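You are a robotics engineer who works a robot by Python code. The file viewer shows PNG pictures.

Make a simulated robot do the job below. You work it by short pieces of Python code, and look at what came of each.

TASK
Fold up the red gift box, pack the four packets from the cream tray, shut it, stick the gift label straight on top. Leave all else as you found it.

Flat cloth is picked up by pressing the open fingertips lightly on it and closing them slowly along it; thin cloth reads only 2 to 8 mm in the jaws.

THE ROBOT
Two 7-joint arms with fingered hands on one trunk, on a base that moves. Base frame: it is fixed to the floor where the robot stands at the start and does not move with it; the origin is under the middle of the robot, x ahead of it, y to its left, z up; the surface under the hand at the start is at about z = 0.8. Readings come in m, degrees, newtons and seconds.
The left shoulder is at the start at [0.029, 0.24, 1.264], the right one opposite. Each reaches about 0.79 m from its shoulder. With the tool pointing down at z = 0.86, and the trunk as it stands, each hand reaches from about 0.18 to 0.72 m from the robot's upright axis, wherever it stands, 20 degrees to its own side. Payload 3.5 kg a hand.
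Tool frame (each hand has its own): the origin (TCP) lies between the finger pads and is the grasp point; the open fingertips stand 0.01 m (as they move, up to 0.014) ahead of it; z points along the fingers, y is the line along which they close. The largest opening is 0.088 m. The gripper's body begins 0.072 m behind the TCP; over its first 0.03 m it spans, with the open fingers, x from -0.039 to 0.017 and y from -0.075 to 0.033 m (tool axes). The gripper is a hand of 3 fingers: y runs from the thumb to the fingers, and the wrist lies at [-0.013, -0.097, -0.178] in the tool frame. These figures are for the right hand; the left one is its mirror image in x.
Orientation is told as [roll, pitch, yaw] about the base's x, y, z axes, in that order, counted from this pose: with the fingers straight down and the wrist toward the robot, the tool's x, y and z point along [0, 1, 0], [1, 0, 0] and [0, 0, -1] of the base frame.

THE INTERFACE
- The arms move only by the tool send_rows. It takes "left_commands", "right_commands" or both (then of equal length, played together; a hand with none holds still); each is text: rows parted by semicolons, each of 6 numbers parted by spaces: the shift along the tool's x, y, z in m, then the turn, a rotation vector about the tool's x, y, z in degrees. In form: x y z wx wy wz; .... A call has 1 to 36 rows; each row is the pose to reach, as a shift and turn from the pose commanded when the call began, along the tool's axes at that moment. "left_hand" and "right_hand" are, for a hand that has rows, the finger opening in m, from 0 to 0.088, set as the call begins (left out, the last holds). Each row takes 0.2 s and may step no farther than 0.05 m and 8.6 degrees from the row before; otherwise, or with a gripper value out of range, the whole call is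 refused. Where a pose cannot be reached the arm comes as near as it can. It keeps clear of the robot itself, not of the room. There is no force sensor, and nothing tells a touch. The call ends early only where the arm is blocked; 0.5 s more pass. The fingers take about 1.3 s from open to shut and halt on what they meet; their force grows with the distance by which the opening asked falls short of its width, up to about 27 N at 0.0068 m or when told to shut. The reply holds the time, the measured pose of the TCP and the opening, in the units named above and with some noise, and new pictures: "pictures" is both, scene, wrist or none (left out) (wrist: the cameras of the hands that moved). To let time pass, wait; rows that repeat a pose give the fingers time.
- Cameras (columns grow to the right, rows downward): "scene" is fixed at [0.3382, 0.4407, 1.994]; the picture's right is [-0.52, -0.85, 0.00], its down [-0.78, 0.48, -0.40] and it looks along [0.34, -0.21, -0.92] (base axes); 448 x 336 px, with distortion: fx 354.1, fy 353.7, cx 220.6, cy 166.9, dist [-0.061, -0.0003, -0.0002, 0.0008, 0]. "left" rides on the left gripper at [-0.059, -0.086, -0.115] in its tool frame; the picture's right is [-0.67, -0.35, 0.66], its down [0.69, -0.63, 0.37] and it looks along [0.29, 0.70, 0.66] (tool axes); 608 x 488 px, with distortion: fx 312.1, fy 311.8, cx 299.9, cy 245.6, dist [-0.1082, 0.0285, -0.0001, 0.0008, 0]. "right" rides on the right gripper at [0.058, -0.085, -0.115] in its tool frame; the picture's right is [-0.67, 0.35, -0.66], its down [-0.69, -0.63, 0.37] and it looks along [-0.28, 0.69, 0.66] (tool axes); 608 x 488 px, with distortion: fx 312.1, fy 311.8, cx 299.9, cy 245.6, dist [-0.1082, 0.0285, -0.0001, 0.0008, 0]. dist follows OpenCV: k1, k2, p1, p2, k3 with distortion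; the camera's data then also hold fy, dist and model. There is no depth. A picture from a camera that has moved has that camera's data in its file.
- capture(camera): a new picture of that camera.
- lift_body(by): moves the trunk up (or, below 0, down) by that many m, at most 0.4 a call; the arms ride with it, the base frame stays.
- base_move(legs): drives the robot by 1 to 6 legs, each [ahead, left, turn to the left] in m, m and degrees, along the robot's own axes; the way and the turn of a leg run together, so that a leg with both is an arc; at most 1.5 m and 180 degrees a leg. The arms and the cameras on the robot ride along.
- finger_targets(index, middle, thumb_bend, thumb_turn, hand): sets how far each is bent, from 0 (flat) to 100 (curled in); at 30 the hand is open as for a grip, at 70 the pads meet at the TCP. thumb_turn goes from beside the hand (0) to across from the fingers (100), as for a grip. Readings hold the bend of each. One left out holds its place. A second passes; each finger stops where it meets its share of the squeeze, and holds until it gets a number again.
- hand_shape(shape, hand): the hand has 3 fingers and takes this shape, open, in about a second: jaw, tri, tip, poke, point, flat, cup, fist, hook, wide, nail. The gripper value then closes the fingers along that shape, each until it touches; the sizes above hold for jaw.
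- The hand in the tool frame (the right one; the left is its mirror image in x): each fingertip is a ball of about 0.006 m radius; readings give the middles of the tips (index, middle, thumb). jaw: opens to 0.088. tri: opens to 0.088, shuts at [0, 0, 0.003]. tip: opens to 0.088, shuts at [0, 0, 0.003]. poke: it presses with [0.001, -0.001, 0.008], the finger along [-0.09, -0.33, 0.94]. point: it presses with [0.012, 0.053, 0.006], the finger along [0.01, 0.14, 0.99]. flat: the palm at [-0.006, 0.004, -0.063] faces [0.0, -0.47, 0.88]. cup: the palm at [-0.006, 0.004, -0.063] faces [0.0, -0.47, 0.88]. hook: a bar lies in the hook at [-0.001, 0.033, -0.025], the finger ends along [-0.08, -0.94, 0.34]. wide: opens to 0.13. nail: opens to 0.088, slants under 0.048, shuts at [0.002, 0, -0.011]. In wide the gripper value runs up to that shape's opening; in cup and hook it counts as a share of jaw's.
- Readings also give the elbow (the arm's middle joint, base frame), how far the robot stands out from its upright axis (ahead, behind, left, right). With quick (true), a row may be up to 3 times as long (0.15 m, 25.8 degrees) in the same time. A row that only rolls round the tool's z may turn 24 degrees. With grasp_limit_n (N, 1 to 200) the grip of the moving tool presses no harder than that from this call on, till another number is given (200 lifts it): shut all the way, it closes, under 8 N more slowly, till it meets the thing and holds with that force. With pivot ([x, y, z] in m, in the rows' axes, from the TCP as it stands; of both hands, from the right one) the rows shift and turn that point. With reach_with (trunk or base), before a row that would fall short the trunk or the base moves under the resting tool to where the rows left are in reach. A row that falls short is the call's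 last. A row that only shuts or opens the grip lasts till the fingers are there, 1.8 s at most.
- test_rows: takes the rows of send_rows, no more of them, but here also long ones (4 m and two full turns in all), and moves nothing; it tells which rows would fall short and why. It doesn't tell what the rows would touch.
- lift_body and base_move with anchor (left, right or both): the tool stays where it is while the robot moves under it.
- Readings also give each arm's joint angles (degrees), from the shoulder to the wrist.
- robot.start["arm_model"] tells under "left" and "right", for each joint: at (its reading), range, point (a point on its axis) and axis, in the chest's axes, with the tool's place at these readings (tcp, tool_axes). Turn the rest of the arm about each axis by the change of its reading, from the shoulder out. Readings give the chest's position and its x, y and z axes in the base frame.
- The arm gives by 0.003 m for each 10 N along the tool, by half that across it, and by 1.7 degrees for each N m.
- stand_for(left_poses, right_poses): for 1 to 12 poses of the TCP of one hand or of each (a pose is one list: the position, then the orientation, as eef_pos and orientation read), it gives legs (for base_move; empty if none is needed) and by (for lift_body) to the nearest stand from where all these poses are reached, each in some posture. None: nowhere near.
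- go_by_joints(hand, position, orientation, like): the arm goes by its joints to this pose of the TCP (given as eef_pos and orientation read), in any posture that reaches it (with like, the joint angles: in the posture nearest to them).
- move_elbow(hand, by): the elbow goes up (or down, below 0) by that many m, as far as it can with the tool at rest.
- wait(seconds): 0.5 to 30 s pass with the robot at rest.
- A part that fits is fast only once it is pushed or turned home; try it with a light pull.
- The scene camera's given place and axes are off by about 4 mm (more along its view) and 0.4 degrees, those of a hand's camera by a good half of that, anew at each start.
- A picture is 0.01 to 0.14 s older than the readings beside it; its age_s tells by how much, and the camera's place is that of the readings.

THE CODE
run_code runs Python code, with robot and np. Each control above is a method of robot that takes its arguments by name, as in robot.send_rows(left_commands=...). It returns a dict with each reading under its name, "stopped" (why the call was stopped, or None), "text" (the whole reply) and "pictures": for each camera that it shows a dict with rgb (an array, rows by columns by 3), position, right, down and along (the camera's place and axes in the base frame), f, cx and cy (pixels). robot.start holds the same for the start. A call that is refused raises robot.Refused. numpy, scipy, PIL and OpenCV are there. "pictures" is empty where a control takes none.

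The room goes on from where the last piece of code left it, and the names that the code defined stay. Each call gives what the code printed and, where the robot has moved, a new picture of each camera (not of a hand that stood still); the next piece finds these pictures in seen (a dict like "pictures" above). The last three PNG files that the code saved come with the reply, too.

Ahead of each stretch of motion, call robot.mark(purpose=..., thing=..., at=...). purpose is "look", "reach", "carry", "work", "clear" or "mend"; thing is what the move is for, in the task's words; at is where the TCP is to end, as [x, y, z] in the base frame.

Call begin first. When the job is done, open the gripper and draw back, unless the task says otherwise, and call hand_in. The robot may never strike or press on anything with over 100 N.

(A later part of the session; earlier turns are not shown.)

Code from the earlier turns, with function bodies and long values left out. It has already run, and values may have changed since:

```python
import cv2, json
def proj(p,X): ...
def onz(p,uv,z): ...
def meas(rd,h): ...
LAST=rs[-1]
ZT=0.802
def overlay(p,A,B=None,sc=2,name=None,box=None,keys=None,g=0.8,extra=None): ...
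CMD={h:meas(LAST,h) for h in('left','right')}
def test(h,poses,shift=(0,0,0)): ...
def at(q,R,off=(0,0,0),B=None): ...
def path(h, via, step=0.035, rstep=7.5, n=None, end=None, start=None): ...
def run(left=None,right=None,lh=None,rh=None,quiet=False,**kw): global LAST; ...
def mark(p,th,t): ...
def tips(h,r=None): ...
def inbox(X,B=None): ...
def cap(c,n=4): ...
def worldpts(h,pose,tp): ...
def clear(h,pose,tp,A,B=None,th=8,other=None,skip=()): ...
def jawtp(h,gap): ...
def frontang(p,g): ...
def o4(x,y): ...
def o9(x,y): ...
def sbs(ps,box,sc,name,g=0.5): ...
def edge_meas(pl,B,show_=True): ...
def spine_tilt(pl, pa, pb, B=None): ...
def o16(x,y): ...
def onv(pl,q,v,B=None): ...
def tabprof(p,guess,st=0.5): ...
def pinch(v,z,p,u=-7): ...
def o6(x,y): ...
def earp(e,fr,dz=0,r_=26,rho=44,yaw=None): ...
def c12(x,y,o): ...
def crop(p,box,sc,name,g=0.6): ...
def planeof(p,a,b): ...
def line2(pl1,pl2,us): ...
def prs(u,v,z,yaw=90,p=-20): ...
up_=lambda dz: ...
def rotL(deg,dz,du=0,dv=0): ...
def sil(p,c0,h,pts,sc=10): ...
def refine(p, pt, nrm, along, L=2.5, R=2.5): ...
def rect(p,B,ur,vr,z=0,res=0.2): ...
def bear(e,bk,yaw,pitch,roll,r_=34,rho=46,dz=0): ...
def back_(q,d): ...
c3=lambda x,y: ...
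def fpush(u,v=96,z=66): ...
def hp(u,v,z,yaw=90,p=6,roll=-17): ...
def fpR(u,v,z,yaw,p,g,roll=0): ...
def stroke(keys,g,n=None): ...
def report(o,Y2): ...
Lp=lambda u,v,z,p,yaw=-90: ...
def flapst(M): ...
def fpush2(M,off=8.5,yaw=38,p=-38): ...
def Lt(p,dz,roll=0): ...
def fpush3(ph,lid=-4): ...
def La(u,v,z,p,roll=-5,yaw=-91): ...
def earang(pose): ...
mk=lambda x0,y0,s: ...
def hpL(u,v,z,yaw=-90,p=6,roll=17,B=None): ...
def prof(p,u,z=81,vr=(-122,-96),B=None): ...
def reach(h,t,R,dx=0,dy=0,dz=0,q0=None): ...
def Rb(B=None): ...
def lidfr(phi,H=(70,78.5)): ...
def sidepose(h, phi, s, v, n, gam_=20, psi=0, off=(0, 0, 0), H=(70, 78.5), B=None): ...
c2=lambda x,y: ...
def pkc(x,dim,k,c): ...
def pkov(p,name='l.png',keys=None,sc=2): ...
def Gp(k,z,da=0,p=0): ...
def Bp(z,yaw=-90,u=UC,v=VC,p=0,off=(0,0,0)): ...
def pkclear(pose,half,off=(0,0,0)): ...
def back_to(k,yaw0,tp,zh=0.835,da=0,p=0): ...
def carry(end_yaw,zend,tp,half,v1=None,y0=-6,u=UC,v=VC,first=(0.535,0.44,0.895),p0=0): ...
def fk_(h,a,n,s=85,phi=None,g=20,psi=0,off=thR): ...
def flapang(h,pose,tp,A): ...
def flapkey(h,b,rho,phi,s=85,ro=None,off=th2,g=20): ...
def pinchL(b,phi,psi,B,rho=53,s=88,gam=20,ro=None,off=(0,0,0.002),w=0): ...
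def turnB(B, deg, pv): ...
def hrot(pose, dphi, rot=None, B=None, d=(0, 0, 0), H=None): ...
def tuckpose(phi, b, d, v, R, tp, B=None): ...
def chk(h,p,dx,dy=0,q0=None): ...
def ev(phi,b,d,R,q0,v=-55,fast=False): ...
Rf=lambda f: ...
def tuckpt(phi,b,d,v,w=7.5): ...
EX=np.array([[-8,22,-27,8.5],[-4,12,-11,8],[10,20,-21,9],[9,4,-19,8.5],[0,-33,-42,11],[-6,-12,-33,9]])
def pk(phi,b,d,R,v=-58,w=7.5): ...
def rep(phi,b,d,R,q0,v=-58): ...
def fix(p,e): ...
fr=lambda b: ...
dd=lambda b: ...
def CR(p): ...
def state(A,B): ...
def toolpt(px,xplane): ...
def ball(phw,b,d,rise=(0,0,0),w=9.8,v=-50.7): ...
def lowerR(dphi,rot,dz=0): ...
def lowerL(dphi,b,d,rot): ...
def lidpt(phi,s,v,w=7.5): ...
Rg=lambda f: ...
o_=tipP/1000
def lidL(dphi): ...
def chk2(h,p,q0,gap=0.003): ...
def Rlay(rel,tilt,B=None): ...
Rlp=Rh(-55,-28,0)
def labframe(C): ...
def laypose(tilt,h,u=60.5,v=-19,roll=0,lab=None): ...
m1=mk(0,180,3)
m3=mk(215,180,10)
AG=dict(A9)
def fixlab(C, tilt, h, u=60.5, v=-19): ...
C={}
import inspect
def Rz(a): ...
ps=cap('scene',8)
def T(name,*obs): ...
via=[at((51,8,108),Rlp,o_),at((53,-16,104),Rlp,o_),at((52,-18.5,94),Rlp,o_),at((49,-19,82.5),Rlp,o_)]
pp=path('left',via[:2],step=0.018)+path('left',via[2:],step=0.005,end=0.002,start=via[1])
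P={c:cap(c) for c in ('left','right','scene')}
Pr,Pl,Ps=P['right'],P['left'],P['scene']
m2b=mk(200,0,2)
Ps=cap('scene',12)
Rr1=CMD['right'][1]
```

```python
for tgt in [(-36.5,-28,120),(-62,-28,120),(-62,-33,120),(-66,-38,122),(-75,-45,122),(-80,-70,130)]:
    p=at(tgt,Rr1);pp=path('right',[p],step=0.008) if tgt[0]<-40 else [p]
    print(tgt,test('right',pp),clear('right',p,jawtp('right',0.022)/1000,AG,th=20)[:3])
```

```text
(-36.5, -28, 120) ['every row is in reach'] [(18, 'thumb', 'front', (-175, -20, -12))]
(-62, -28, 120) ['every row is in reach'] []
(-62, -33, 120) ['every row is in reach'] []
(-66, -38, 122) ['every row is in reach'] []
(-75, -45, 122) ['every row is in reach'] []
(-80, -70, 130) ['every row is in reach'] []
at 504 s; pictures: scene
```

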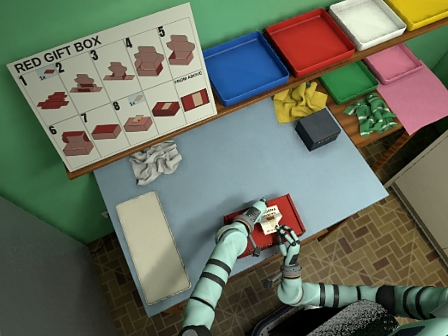

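```python
for tgt in [(-36.5,-28,120),(-50,-28,120),(-62,-30,120),(-66,-38,122)]:
    p=at(tgt,Rr1)
    print(tgt,clear('right',p,jawtp('right',0.022),AG,th=20)[:3])
print(EX)
W=worldpts('left',meas(LAST,'left'),np.array(LAST['left_fingertips'])*1000)
for k,(X,r_) in W.items():
    q=inbox(X);i=(q[:,2]-r_).argmin();print(k,q[i],r_[i])
t,R=meas(LAST,'left')
print(inbox(np.array(EX)[:,:3]/1000@R.T+t) if not isinstance(EX,dict) else EX.keys())
```

```text
(-36.5, -28, 120) [(13, 'thumb', 'front', (-169, -17, -12)), (17, 'thumb', 'lid', (276, -17, -28)), (18, 'thumb', 'tuck', (246, -17, -3))]
(-50, -28, 120) [(15, 'thumb', 'front', (-171, -16, -1)), (18, 'thumb', 'lid', (277, -16, -29)), (19, 'thumb', 'tuck', (245, -16, -4))]
(-62, -30, 120) [(17, 'thumb', 'front', (-170, -18, -13))]
(-66, -38, 122) []
[[ -8.   22.  -27.    8.5]
 [ -4.   12.  -11.    8. ]
 [ 10.   27.  -21.    9. ]
 [  9.    4.  -19.    8.5]
 [  0.  -33.  -42.   11. ]
 [ -6.  -12.  -33.    9. ]]
index [ 53.4 -19.   85.2] 6.5
middle [ 63.5 -16.9 117.1] 8.0
thumb [ 28.7  15.8 108.6] 11.0
palm [ 33.7  -5.  156.9] 11.0
wrist [  2.2  87.7 134.6] 6.0
cam [-80.   66.6 153.3] 22.0
[[ 48.3 -24.1 121. ]
 [ 50.9 -20.9 102.2]
 [ 67.2 -19.6 118.1]
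 [ 55.2  -4.5 105.4]
 [ 22.6  25.7 108. ]
 [ 31.    3.7 110.1]]
at 504 s; pictures: none, as the robot has not moved
```

```python
p=at((-72,-32,120),Rr1)
pp=[CMD['right']]*3+path('right',[p],step=0.007)
print(test('right',pp))
mark('clear','gift label',p[0])
r=run(right=pp,rh=0.022)
P={c:cap(c) for c in ('left','right','scene')}
crop(P['right'],(0,180,420,488),3,'r.png')
crop(P['left'],(200,0,608,488),2,'l.png')
crop(P['scene'],(215,180,315,280),10,'s.png')
print(inbox(tips('left')),inbox(tips('right')))
```

```text
['every row is in reach']
{"right joints allow a turn about the tool's z of": [0.0, -240.0]}
right pos [0.439  0.152  0.9206] box [-72.  -31.3 118.6] rpy [85.2, -53.2, -90.0] err mm [ 0.2  0.7 -1.4] deg [-0.2 -0.1 -0.3] gap 0.0243 bend [61.0, 60.0, 58.0, 100.0]
   tips [[5.4, 16.6, 3.2], [-8.9, 17.4, 3.1], [0.9, -19.4, 2.1]] q [12.8, -1.4, -54.3, 80.3, -78.1, -105.9, 171.5]
[[ 44.7 -13.   83.8]
 [ 44.4   7.9 119.1]
 [ 34.5  -1.9 114.3]] [[-67.2 -36.3 135. ]
 [-66.1 -48.2 127.1]
 [-72.4 -18.9 103.5]]
at 508 s; pictures: scene, right, r.png, l.png, s.png
```

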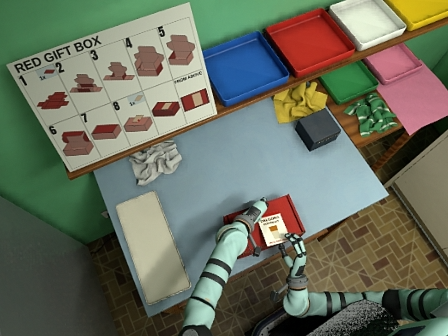

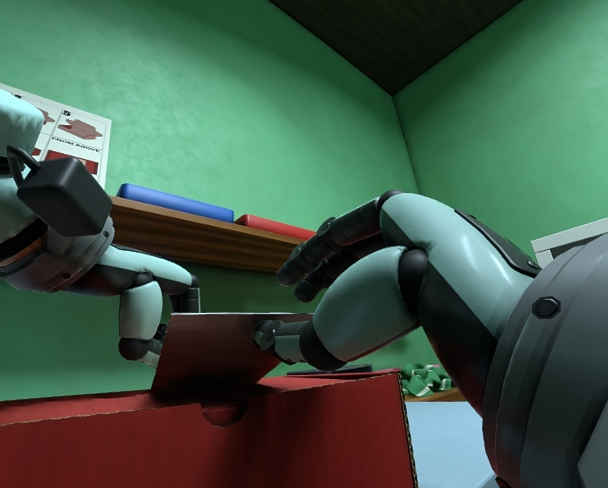

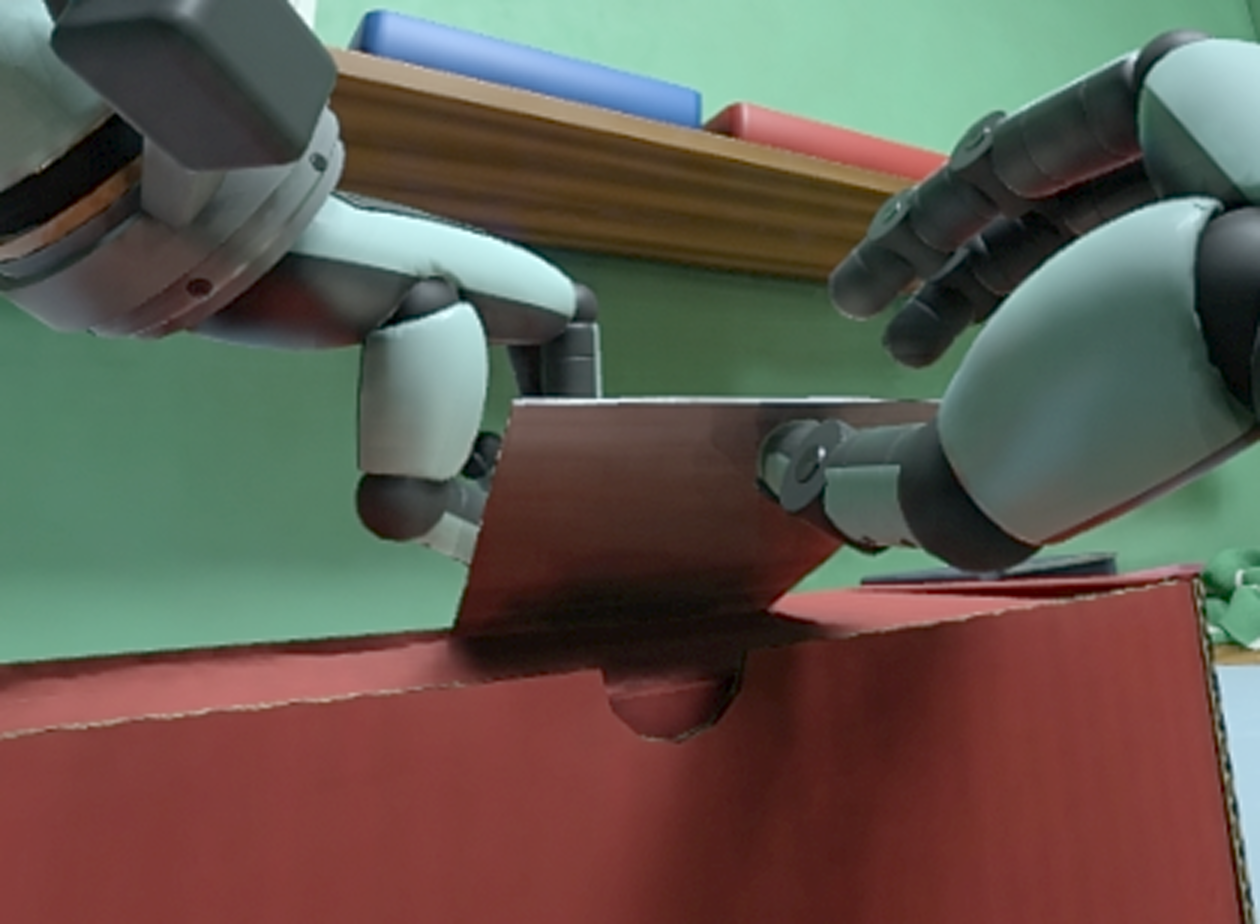

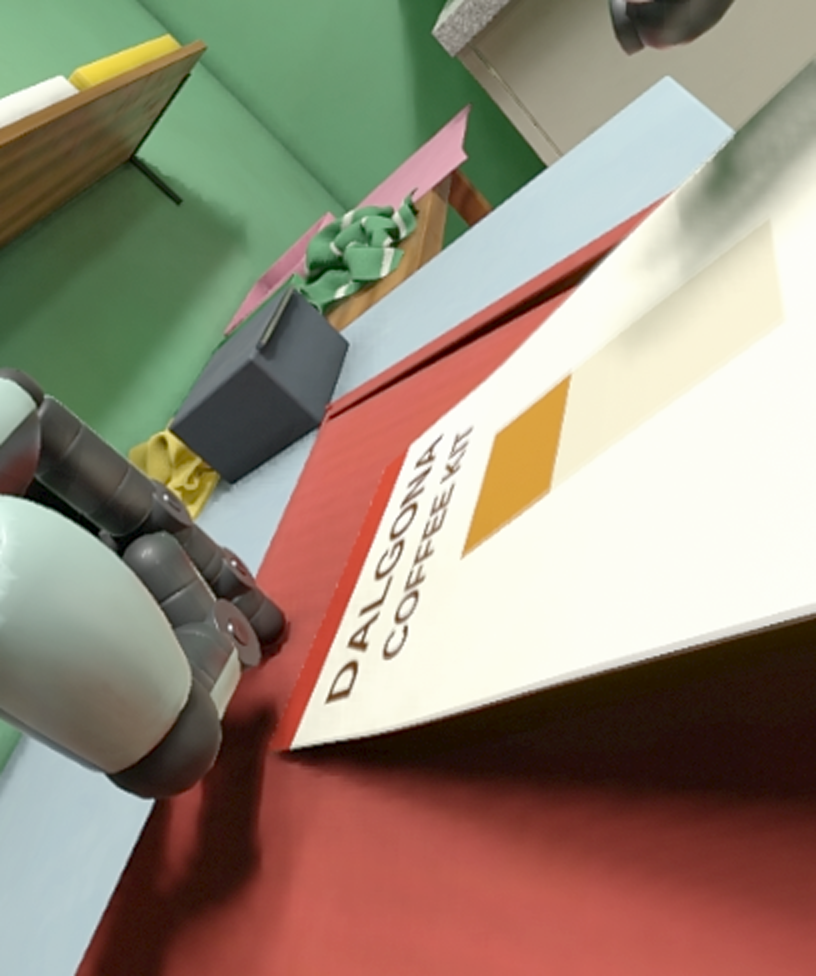

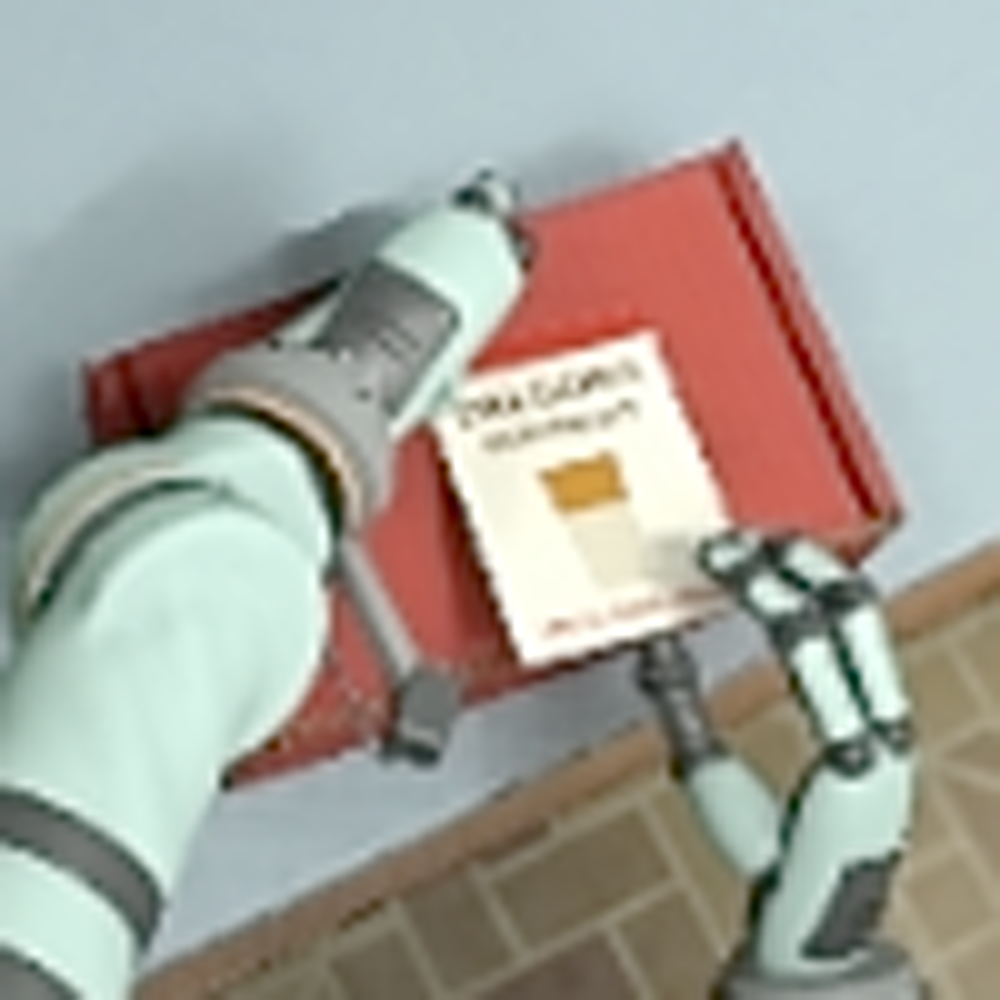

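```python
Pr,Pl,Ps=P['right'],P['left'],P['scene']
C['FL']=T('FL',(Pr,m1(513,400)),(Ps,m3(523,667)))
print('BL on lid',inbox(onz(Pl,m2b(273,750),ZT+0.078)),'BR',inbox(onz(Pl,m2b(400,445),ZT+0.078)))
print('stripeL',inbox(onz(Pl,m2b(290,749),ZT+0.0785)),'stripeR',inbox(onz(Pl,m2b(412,443),ZT+0.0785)),inbox(onz(Ps,m3(653,331),ZT+0.0785)))
print(LAST['text'])
crop(Pr,(130,290,330,440),6,'r.png',g=0.45)
crop(Pl,(300,190,608,440),4,'l.png',g=0.5)
```

```text
FL [-75.4  25.5 113.4] [np.float64(4.2), np.float64(0.5)]
BL on lid [[29.3 15.8 78. ]] BR [[ 20.8 -65.   78. ]]
stripeL [[23.9 16.  78.5]] stripeR [[ 15.9 -62.4  78.5]] [[ 16.8 -61.2  78.5]]
clock: 507.5
left_eef_pos: [0.5618, 0.1436, 0.8883]
left_orientation: [-0.3, -28.5, -66.3]
left_finger_gap: 0.0
left_shape: poke
left_bend: [73.0, 93.0, 100.0, 100.0]
left_fingertips: [[-0.0035, -0.0048, 0.0002], [0.0082, -0.0031, -0.039], [-0.0055, -0.0034, -0.0337]]
left_joint angles: [63.4, 34.7, -71.7, 77.6, 114.6, -17.2, -40.6]
left_elbow: [0.3284, 0.5153, 1.0782]
right_eef_pos: [0.439, 0.152, 0.9206]
right_orientation: [85.2, -53.2, -90.0]
right_finger_gap: 0.0243
right_shape: jaw
right_bend: [61.0, 60.0, 58.0, 100.0]
right_fingertips: [[0.0054, 0.0166, 0.0032], [-0.0089, 0.0174, 0.0031], [0.0009, -0.0194, 0.0021]]
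right_joint angles: [12.8, -1.4, -54.3, 80.3, -78.1, -105.9, 171.5]
right_elbow: [0.1057, -0.0234, 0.8948]
right joints allow a turn about the tool's z of: [0.0, -240.0]
trunk travel left (down, up): [-0.272, 0.183]
robot x, y, heading: [0.0111, 0.1832, -0.0]
stands out: [0.575, 0.253, 0.401, 0.302]
chest position: [0.0124, 0.1812, 1.1959]
chest axes: [[0.9957, -0.0031, -0.0922], [0.003, 1.0, -0.0004], [0.0922, 0.0001, 0.9957]]
at 508 s; pictures: r.png, l.png
```

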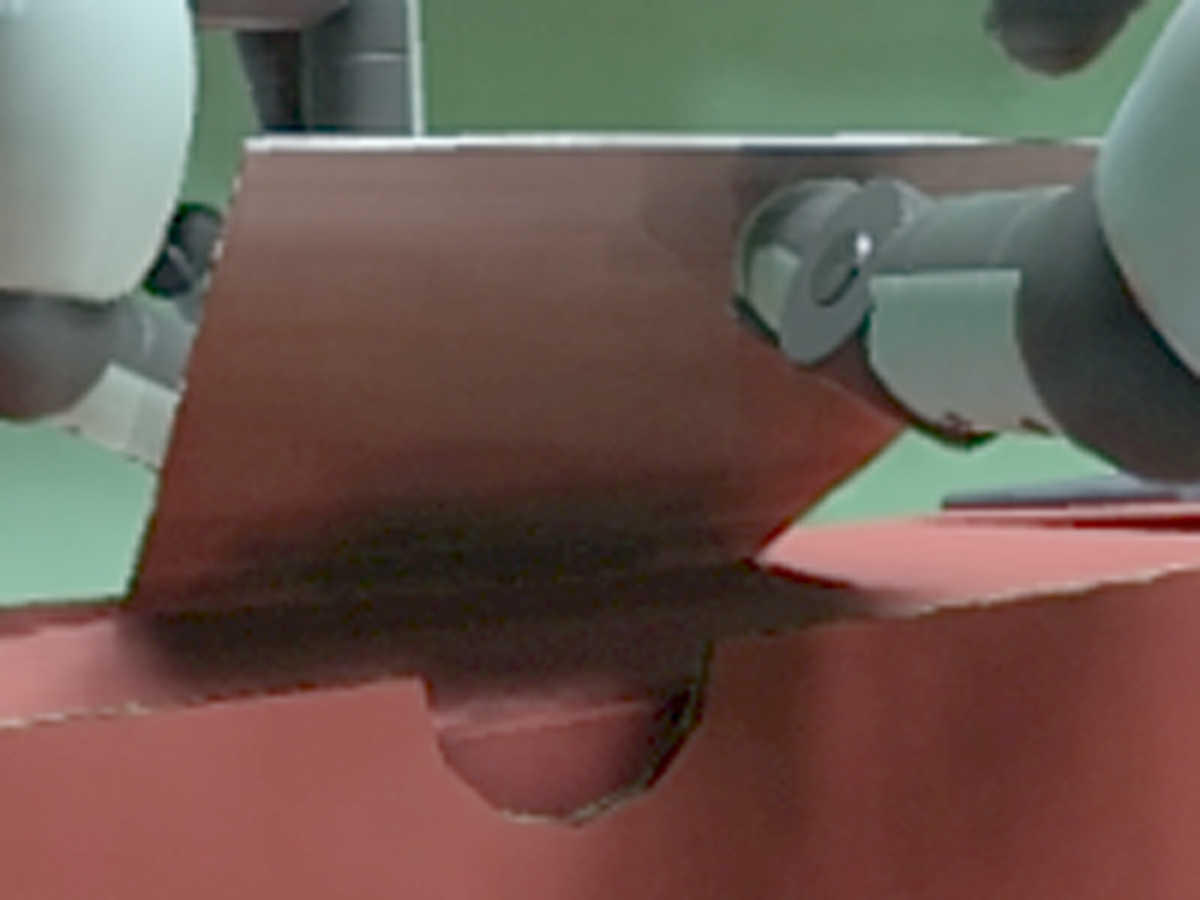

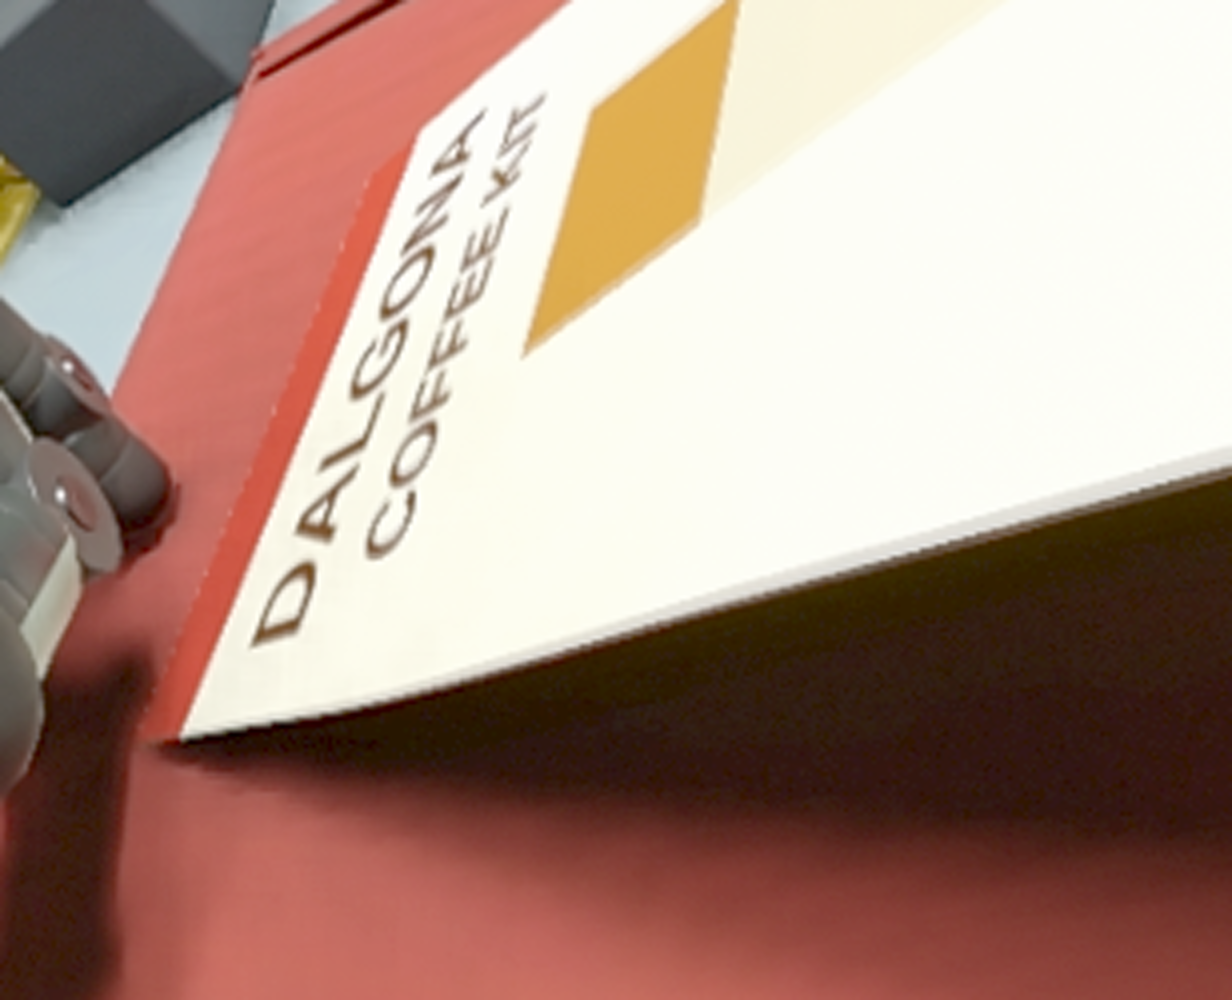

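```python
pn=cap('scene',10)
def shift(pa,pb,box,sc=8):
    f=lambda p:cv2.resize(p['rgb'][box[1]:box[3],box[0]:box[2]].astype(np.float32),None,fx=sc,fy=sc,interpolation=cv2.INTER_CUBIC)
    a=f(pa);b=f(pb);m=2*sc
    r=cv2.matchTemplate(b,a[m:-m,m:-m],cv2.TM_CCOEFF_NORMED);_,mx,_,l=cv2.minMaxLoc(r)
    return (np.array(l)-m)/sc,mx
for bx in [(280,188,296,204),(298,222,312,238),(218,210,228,224)]:
    d,mx=shift(ps,pn,bx);c=np.array([(bx[0]+bx[2])/2,(bx[1]+bx[3])/2])
    a=inbox(onz(ps,c,ZT+0.078))[0];b=inbox(onz(ps,c+d,ZT+0.078))[0];print(a,b-a,round(mx,3))
overlay(pn,AG,None,10,'s.png',(215,180,315,280))
overlay(Pl,AG,None,2,'l.png',g=0.6)
overlay(Pr,AG,None,2,'r.png',g=0.6)
```

```text
[  60.6 -109.6   78. ] [-1.7  0.7  0. ] 0.995
[ -63.4 -114.5   78. ] [-1.5  1.6  0. ] 0.989
[ 65.3 118.   78. ] [-5.4  4.5  0. ] 0.317
at 508 s; pictures: s.png, l.png, r.png
```

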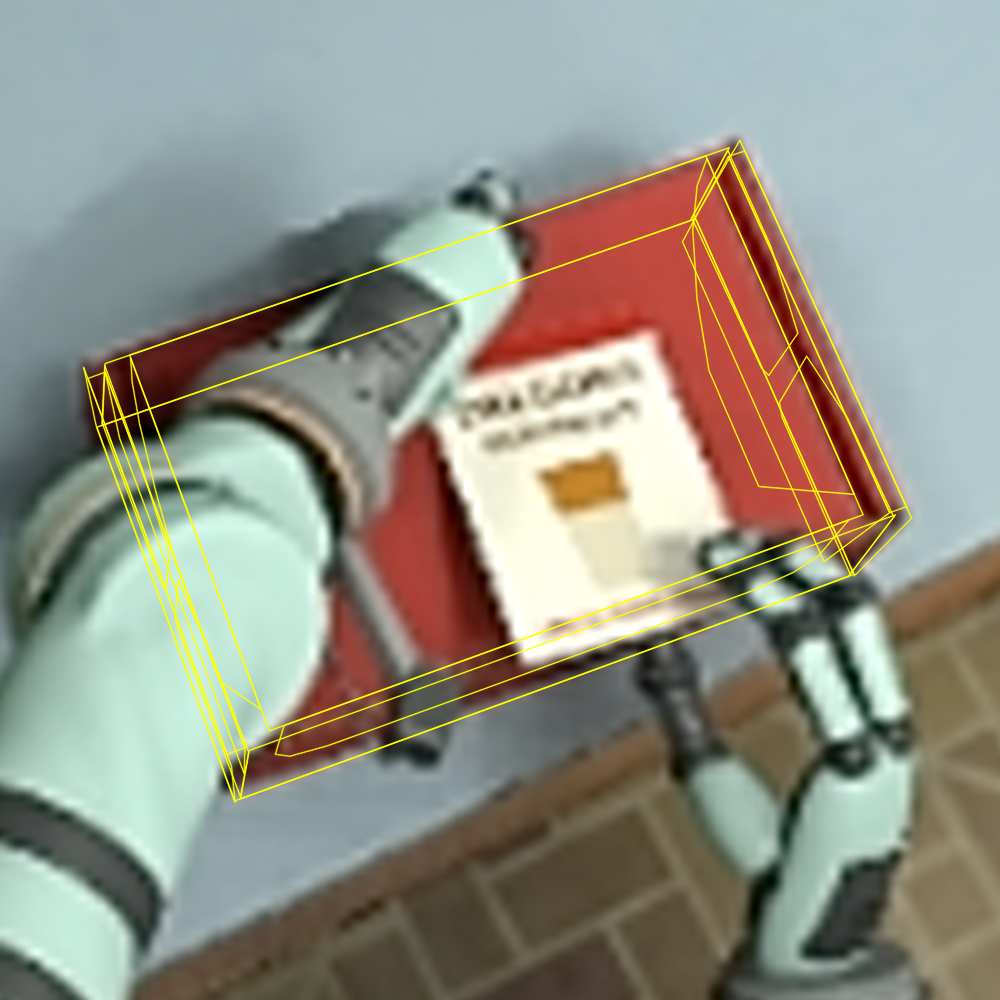

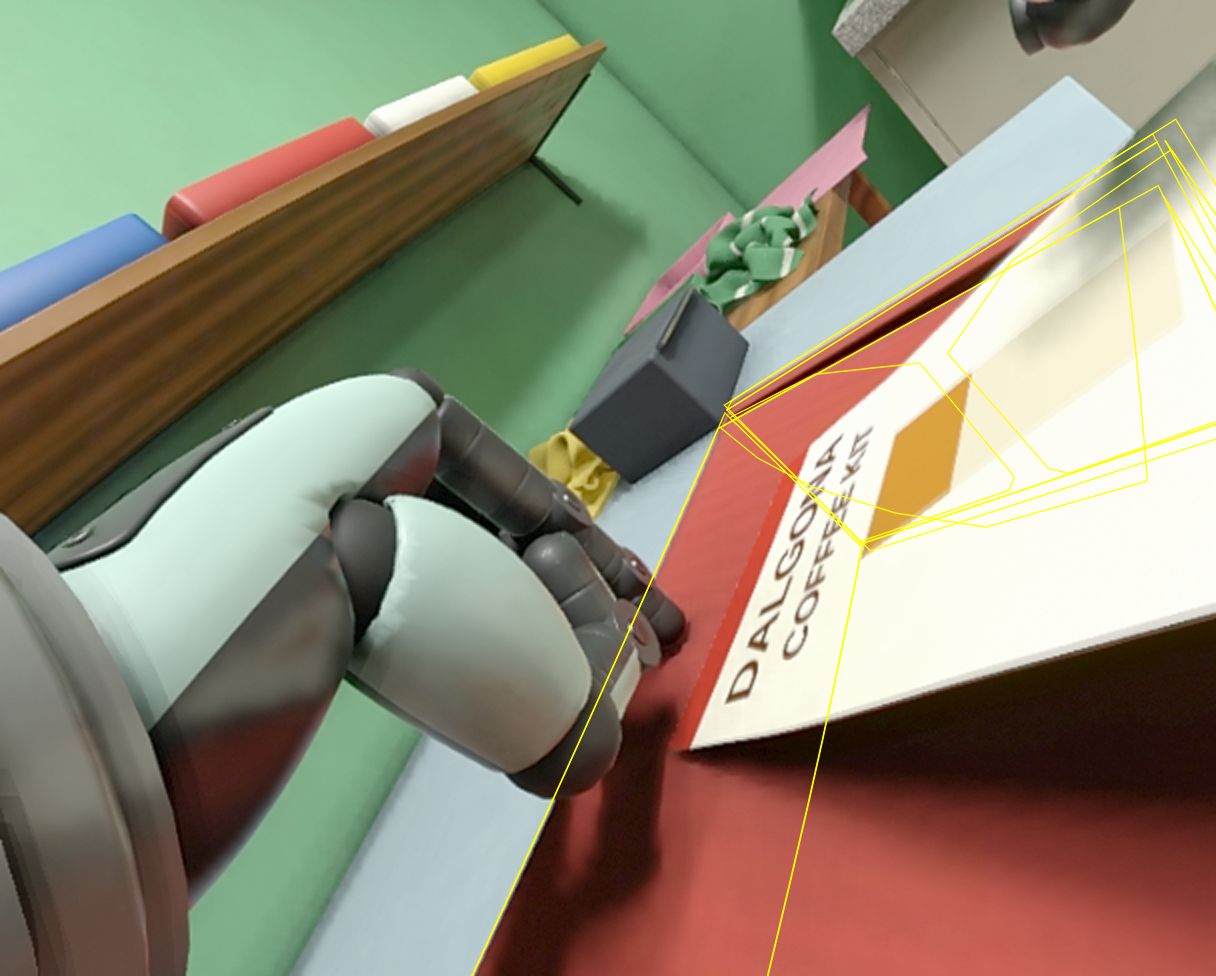

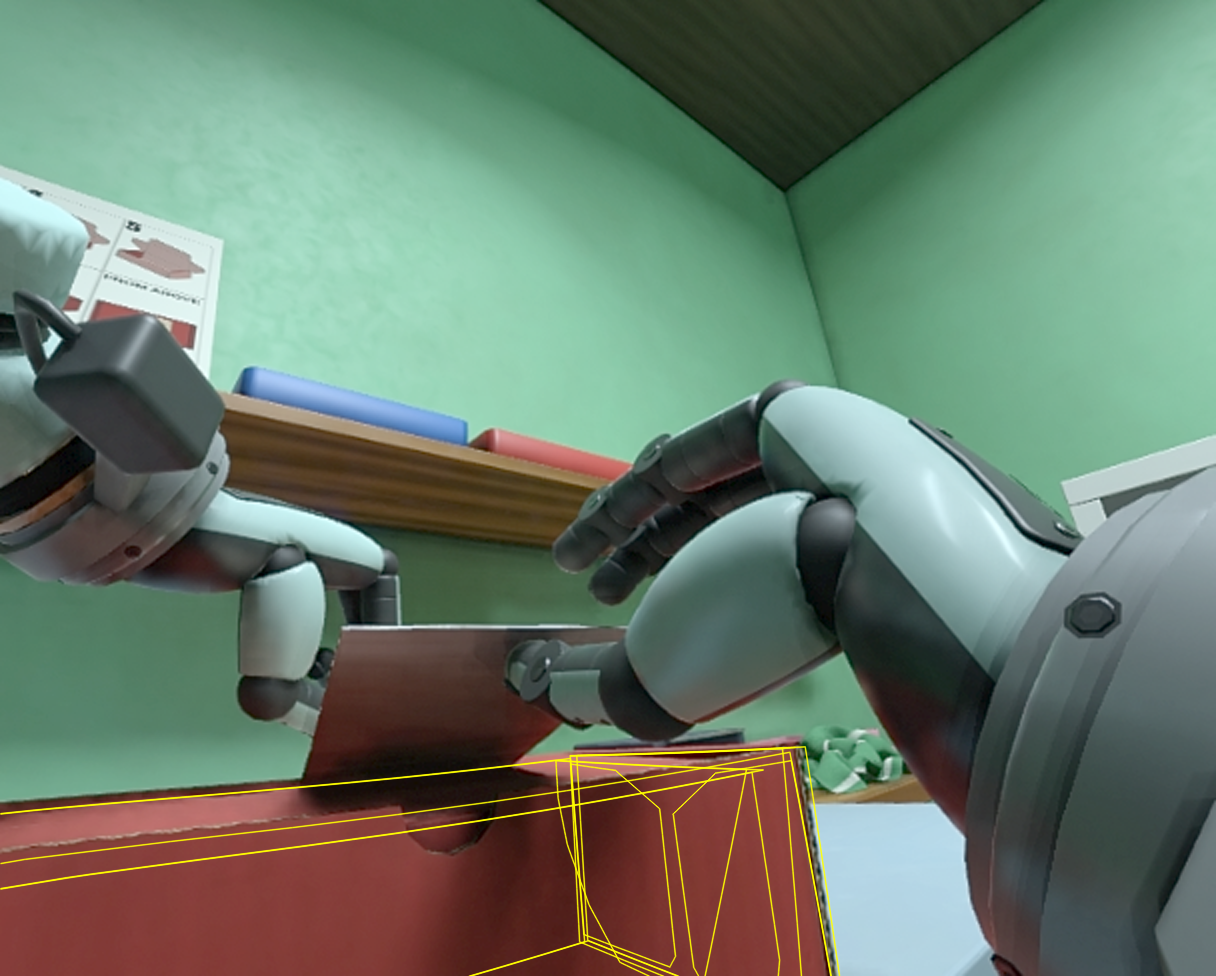

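```python
def shot(l=(200,0,608,488)):
    global P,Pr,Pl,Ps
    P={c:cap(c) for c in ('left','right','scene')};Pr,Pl,Ps=P['right'],P['left'],P['scene']
    crop(P['right'],(0,180,420,488),3,'r.png');crop(P['left'],l,2,'l.png');crop(P['scene'],(215,180,315,280),10,'s.png')
    print('L',inbox(tips('left'))[0],'R',inbox(tips('right')))
pl=path('left',[at((47,-19,100),Rlp,o_)],step=0.006)
p=at((-61,-37,120),Rr1)
pr=[CMD['right']]+path('right',[p],step=0.004)
print(test('left',pl),test('right',pr))
mark('mend','gift label',p[0])
r=run(left=pl,right=pr)
shot()
```

```text
['every row is in reach'] ['every row is in reach']
{"left joints allow a turn about the tool's z of": [90.0, 0.0], "right joints allow a turn about the tool's z of": [0.0, -300.0]}
left pos [0.56   0.1414 0.9034] box [ 48.6 -16.8 101.4] rpy [-0.2, -28.2, -66.5] err mm [ 1.9 -1.7 -0.3] deg [-0.3  0.1  0. ] gap 0.0 bend [71.0, 93.0, 100.0, 100.0]
   tips [[-1.9, -0.3, 3.0], [8.2, -3.1, -39.0], [-5.5, -3.4, -33.7]] q [66.7, 36.8, -74.9, 80.6, 112.5, -15.2, -35.7]
right pos [0.4484 0.1454 0.9207] box [-61.4 -35.8 118.7] rpy [85.2, -53.2, -90.1] err mm [-0.2  1.2 -1.3] deg [-0.2 -0.1 -0.4] gap 0.0248 bend [61.0, 60.0, 58.0, 100.0]
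   tips [[5.4, 16.6, 3.2], [-8.9, 17.4, 3.1], [-0.3, -20.1, 1.8]] q [13.7, -0.7, -53.3, 80.1, -77.7, -104.9, 171.7]
L [ 47.7 -18.9  98.6] R [[-56.7 -40.8 135.1]
 [-55.5 -52.7 127.2]
 [-62.1 -24.  102.3]]
at 510 s; pictures: scene, right, left, r.png, l.png, s.png
```

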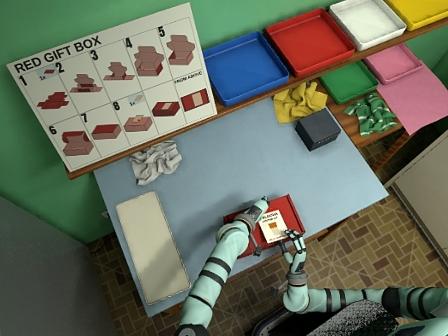

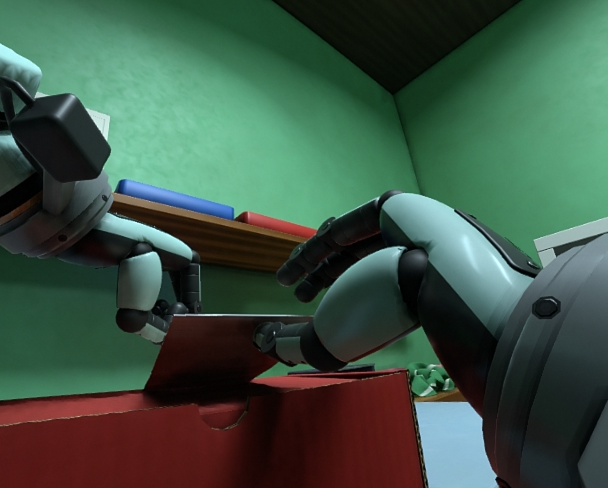

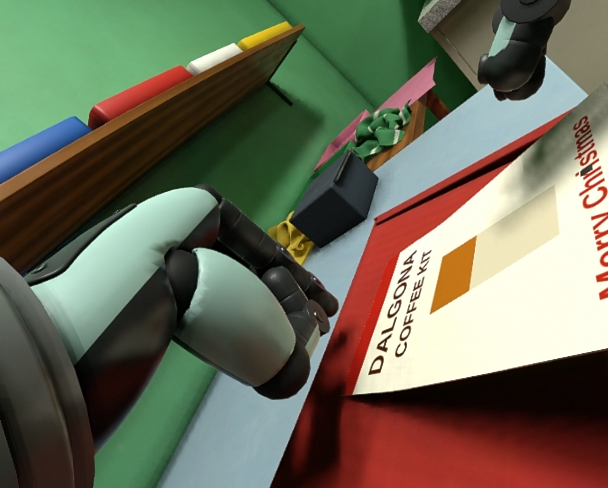

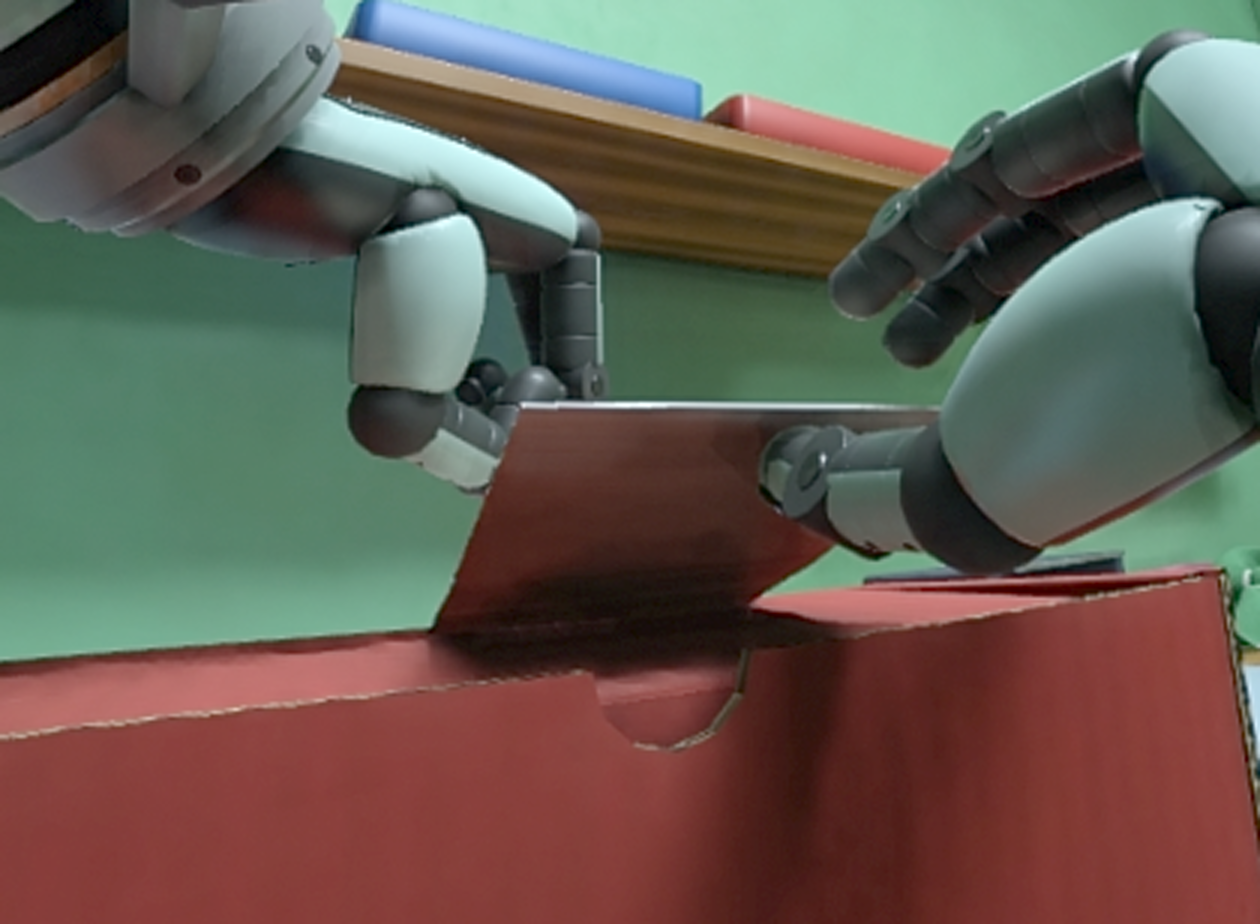

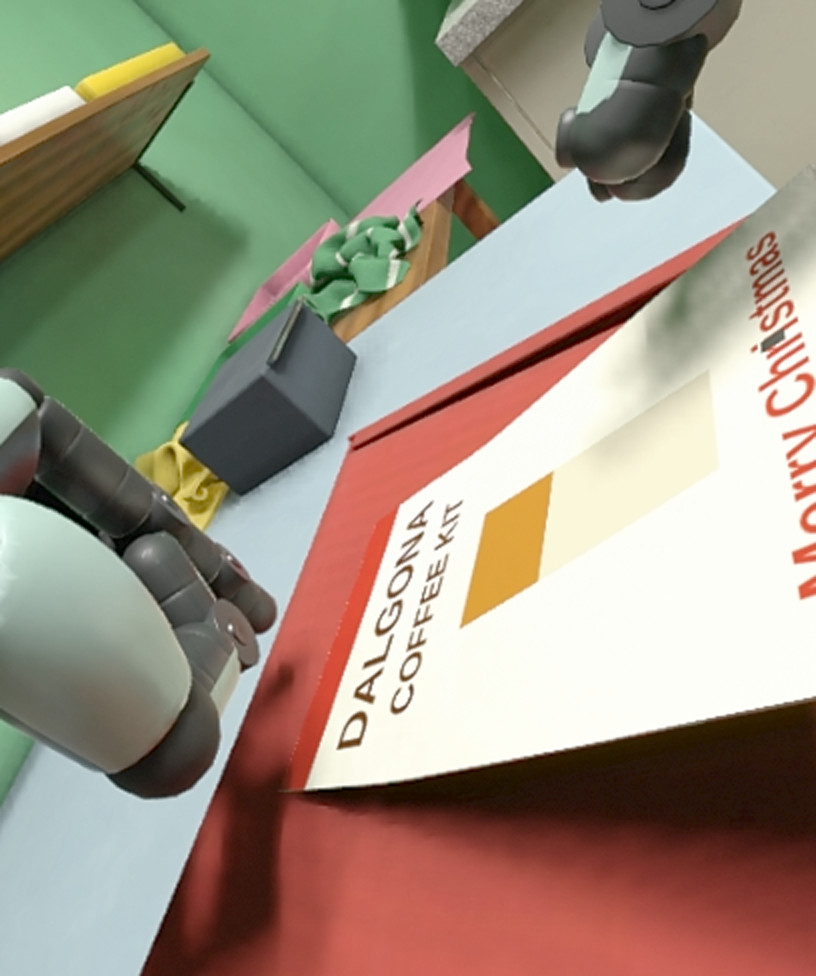

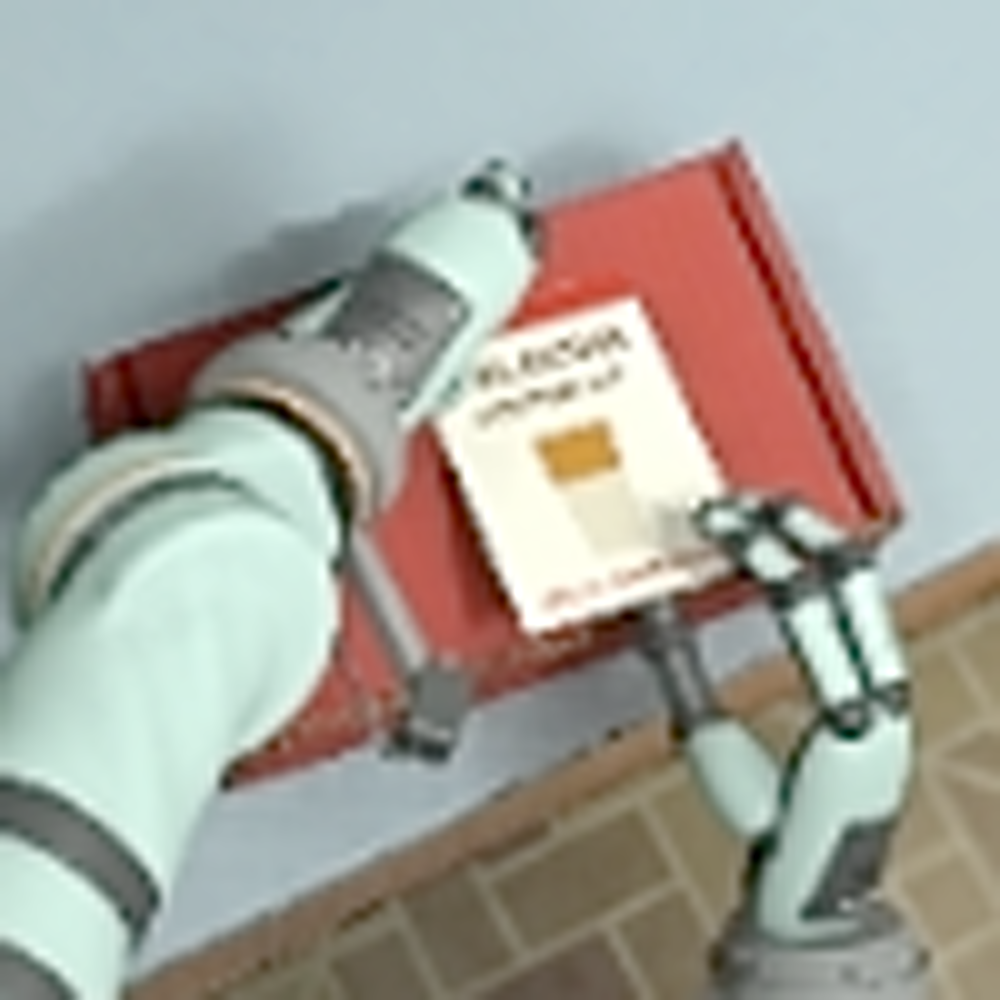

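```python
C['FL']=T('FL',(Pr,m1(521,404)),(Ps,m3(528,636)))
print('BL on lid',inbox(onz(Pl,m2b(283,791),ZT+0.0785)),'BR',inbox(onz(Pl,m2b(378,521),ZT+0.0785)))
print('stripeL',inbox(onz(Pl,m2b(304,790),ZT+0.079)),'stripeR',inbox(onz(Pl,m2b(399,506),ZT+0.079)),inbox(onz(Ps,m3(638,297),ZT+0.079)))
for z in (104,106,108,110): print('spot',inbox(onz(Pl,m2b(773,340),ZT+z/1000)))
print(proj(Pl,tips('right')[2]),m2b(773,340))
crop(Pl,(550,130,608,210),12,'l.png',g=1.0)
crop(Pr,(235,305,325,375),13,'r.png',g=0.45)
```

```text
FL [-66.9  20.1 111.2] [np.float64(4.1), np.float64(0.5)]
BL on lid [[41.1 16.  78.5]] BR [[ 37.7 -60.   78.5]]
stripeL [[34.1 15.8 79. ]] stripeR [[ 30.4 -62.   79. ]] [[ 29. -61.  79.]]
spot [[-59.2 -29.4 104. ]]
spot [[-59.5 -26.6 106. ]]
spot [[-59.8 -23.8 108. ]]
spot [[-60.1 -21.  110. ]]
[608.8005 181.2854] (586.25, 169.75)
at 510 s; pictures: l.png, r.png
```

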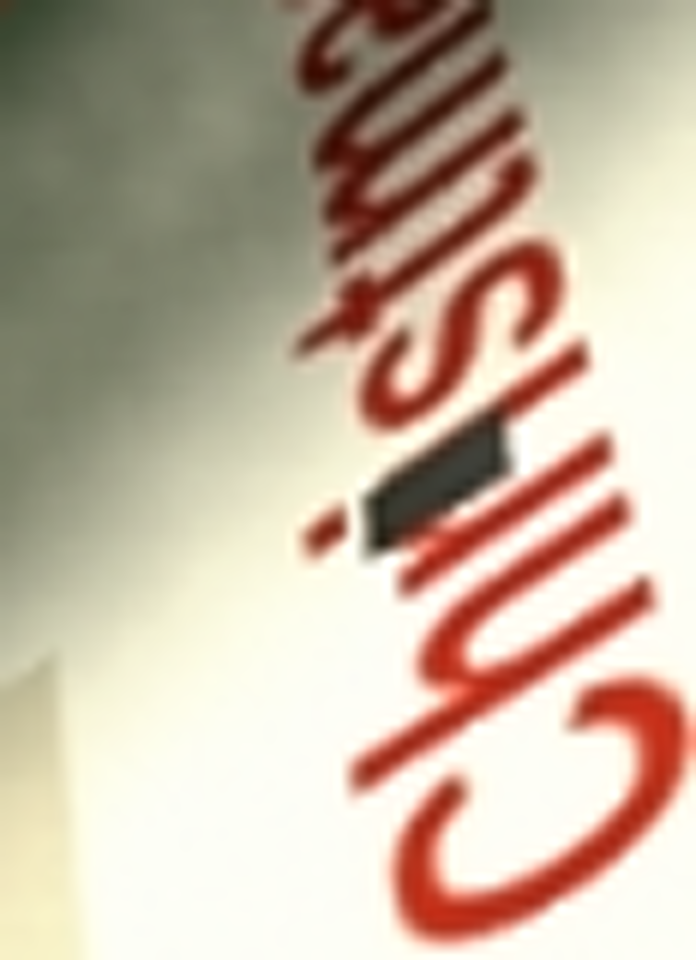

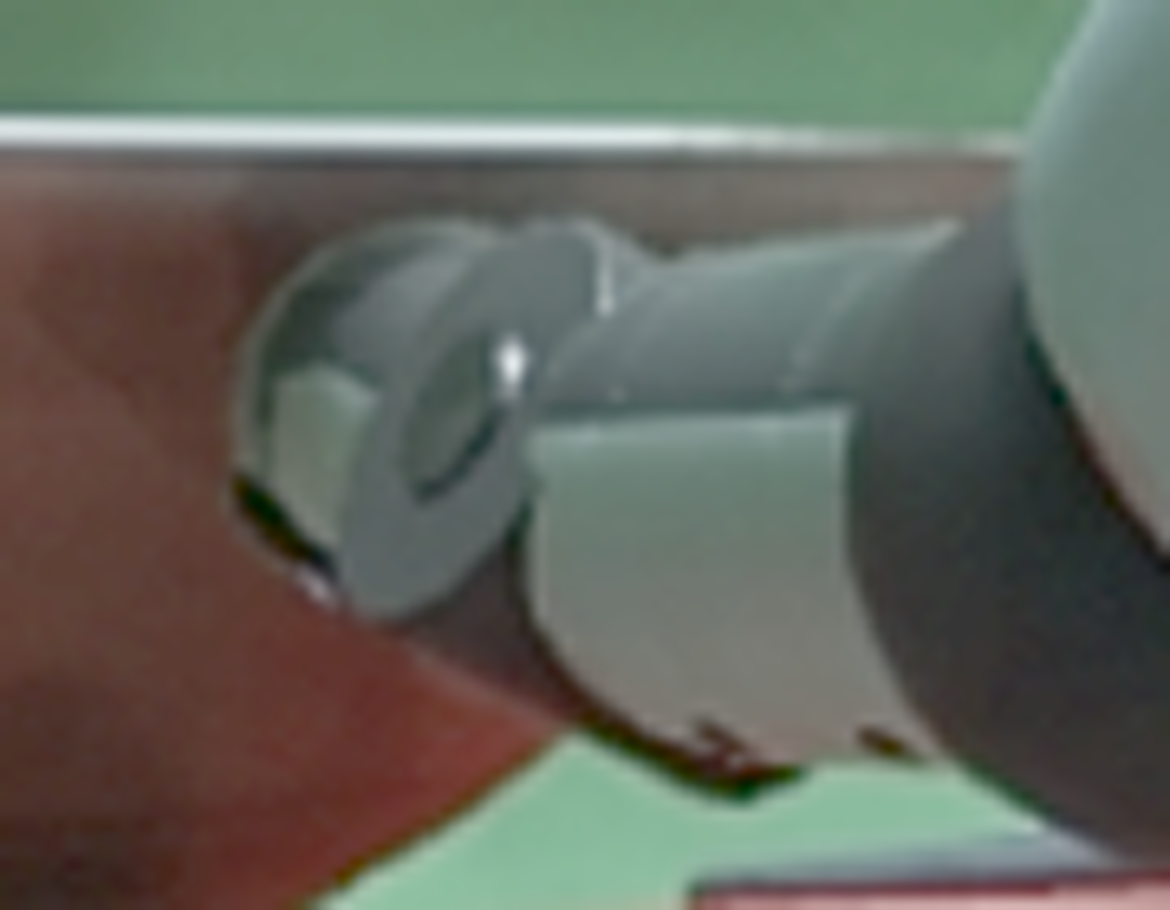

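```python
p=at((-39.5,-41.2,117.5),Rr1)
pr=path('right',[at((-50,-39.8,119),Rr1),p],step=0.005)
pl=path('left',[at((40,-21,100),Rlp,o_)],n=len(pr))
print(test('left',pl),test('right',pr),clear('right',p,np.array(LAST['right_fingertips'])*1000,AG,th=15)[:3])
mark('mend','gift label',p[0])
r=run(left=pl,right=pr)
shot()
```

```text
['every row is in reach'] ['every row is in reach'] [(11, 'thumb', 'front', (-167, -29, -3)), (14, 'thumb', 'lid', (267, -28, -25))]
{"left joints allow a turn about the tool's z of": [100.0, 0.0], "right joints allow a turn about the tool's z of": [0.0, -310.0]}
left pos [0.5518 0.1409 0.9029] box [ 40.7 -19.  100.9] rpy [-0.1, -28.2, -66.5] err mm [ 1.  -1.7 -0.8] deg [-0.2  0.   0.1] gap 0.0 bend [71.0, 93.0, 100.0, 100.0]
   tips [[-1.9, -0.3, 3.0], [8.2, -3.1, -39.0], [-5.5, -3.4, -33.7]] q [68.0, 37.8, -77.8, 82.7, 110.2, -12.2, -33.1]
right pos [0.4684 0.1369 0.9179] box [-40.1 -40.  115.9] rpy [85.1, -53.1, -90.0] err mm [-0.4  1.3 -1.6] deg [-0.1 -0.  -0.4] gap 0.0219 bend [61.0, 60.0, 61.0, 100.0]
   tips [[5.4, 16.6, 3.2], [-8.9, 17.4, 3.1], [0.0, -19.7, 2.9]] q [14.5, -1.2, -49.6, 78.2, -80.0, -101.0, 172.1]
L [ 39.8 -21.   98.1] R [[-35.3 -45.  132.2]
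 [-34.2 -56.9 124.3]
 [-39.7 -28.1 100. ]]
at 511 s; pictures: scene, right, left, r.png, l.png, s.png
```

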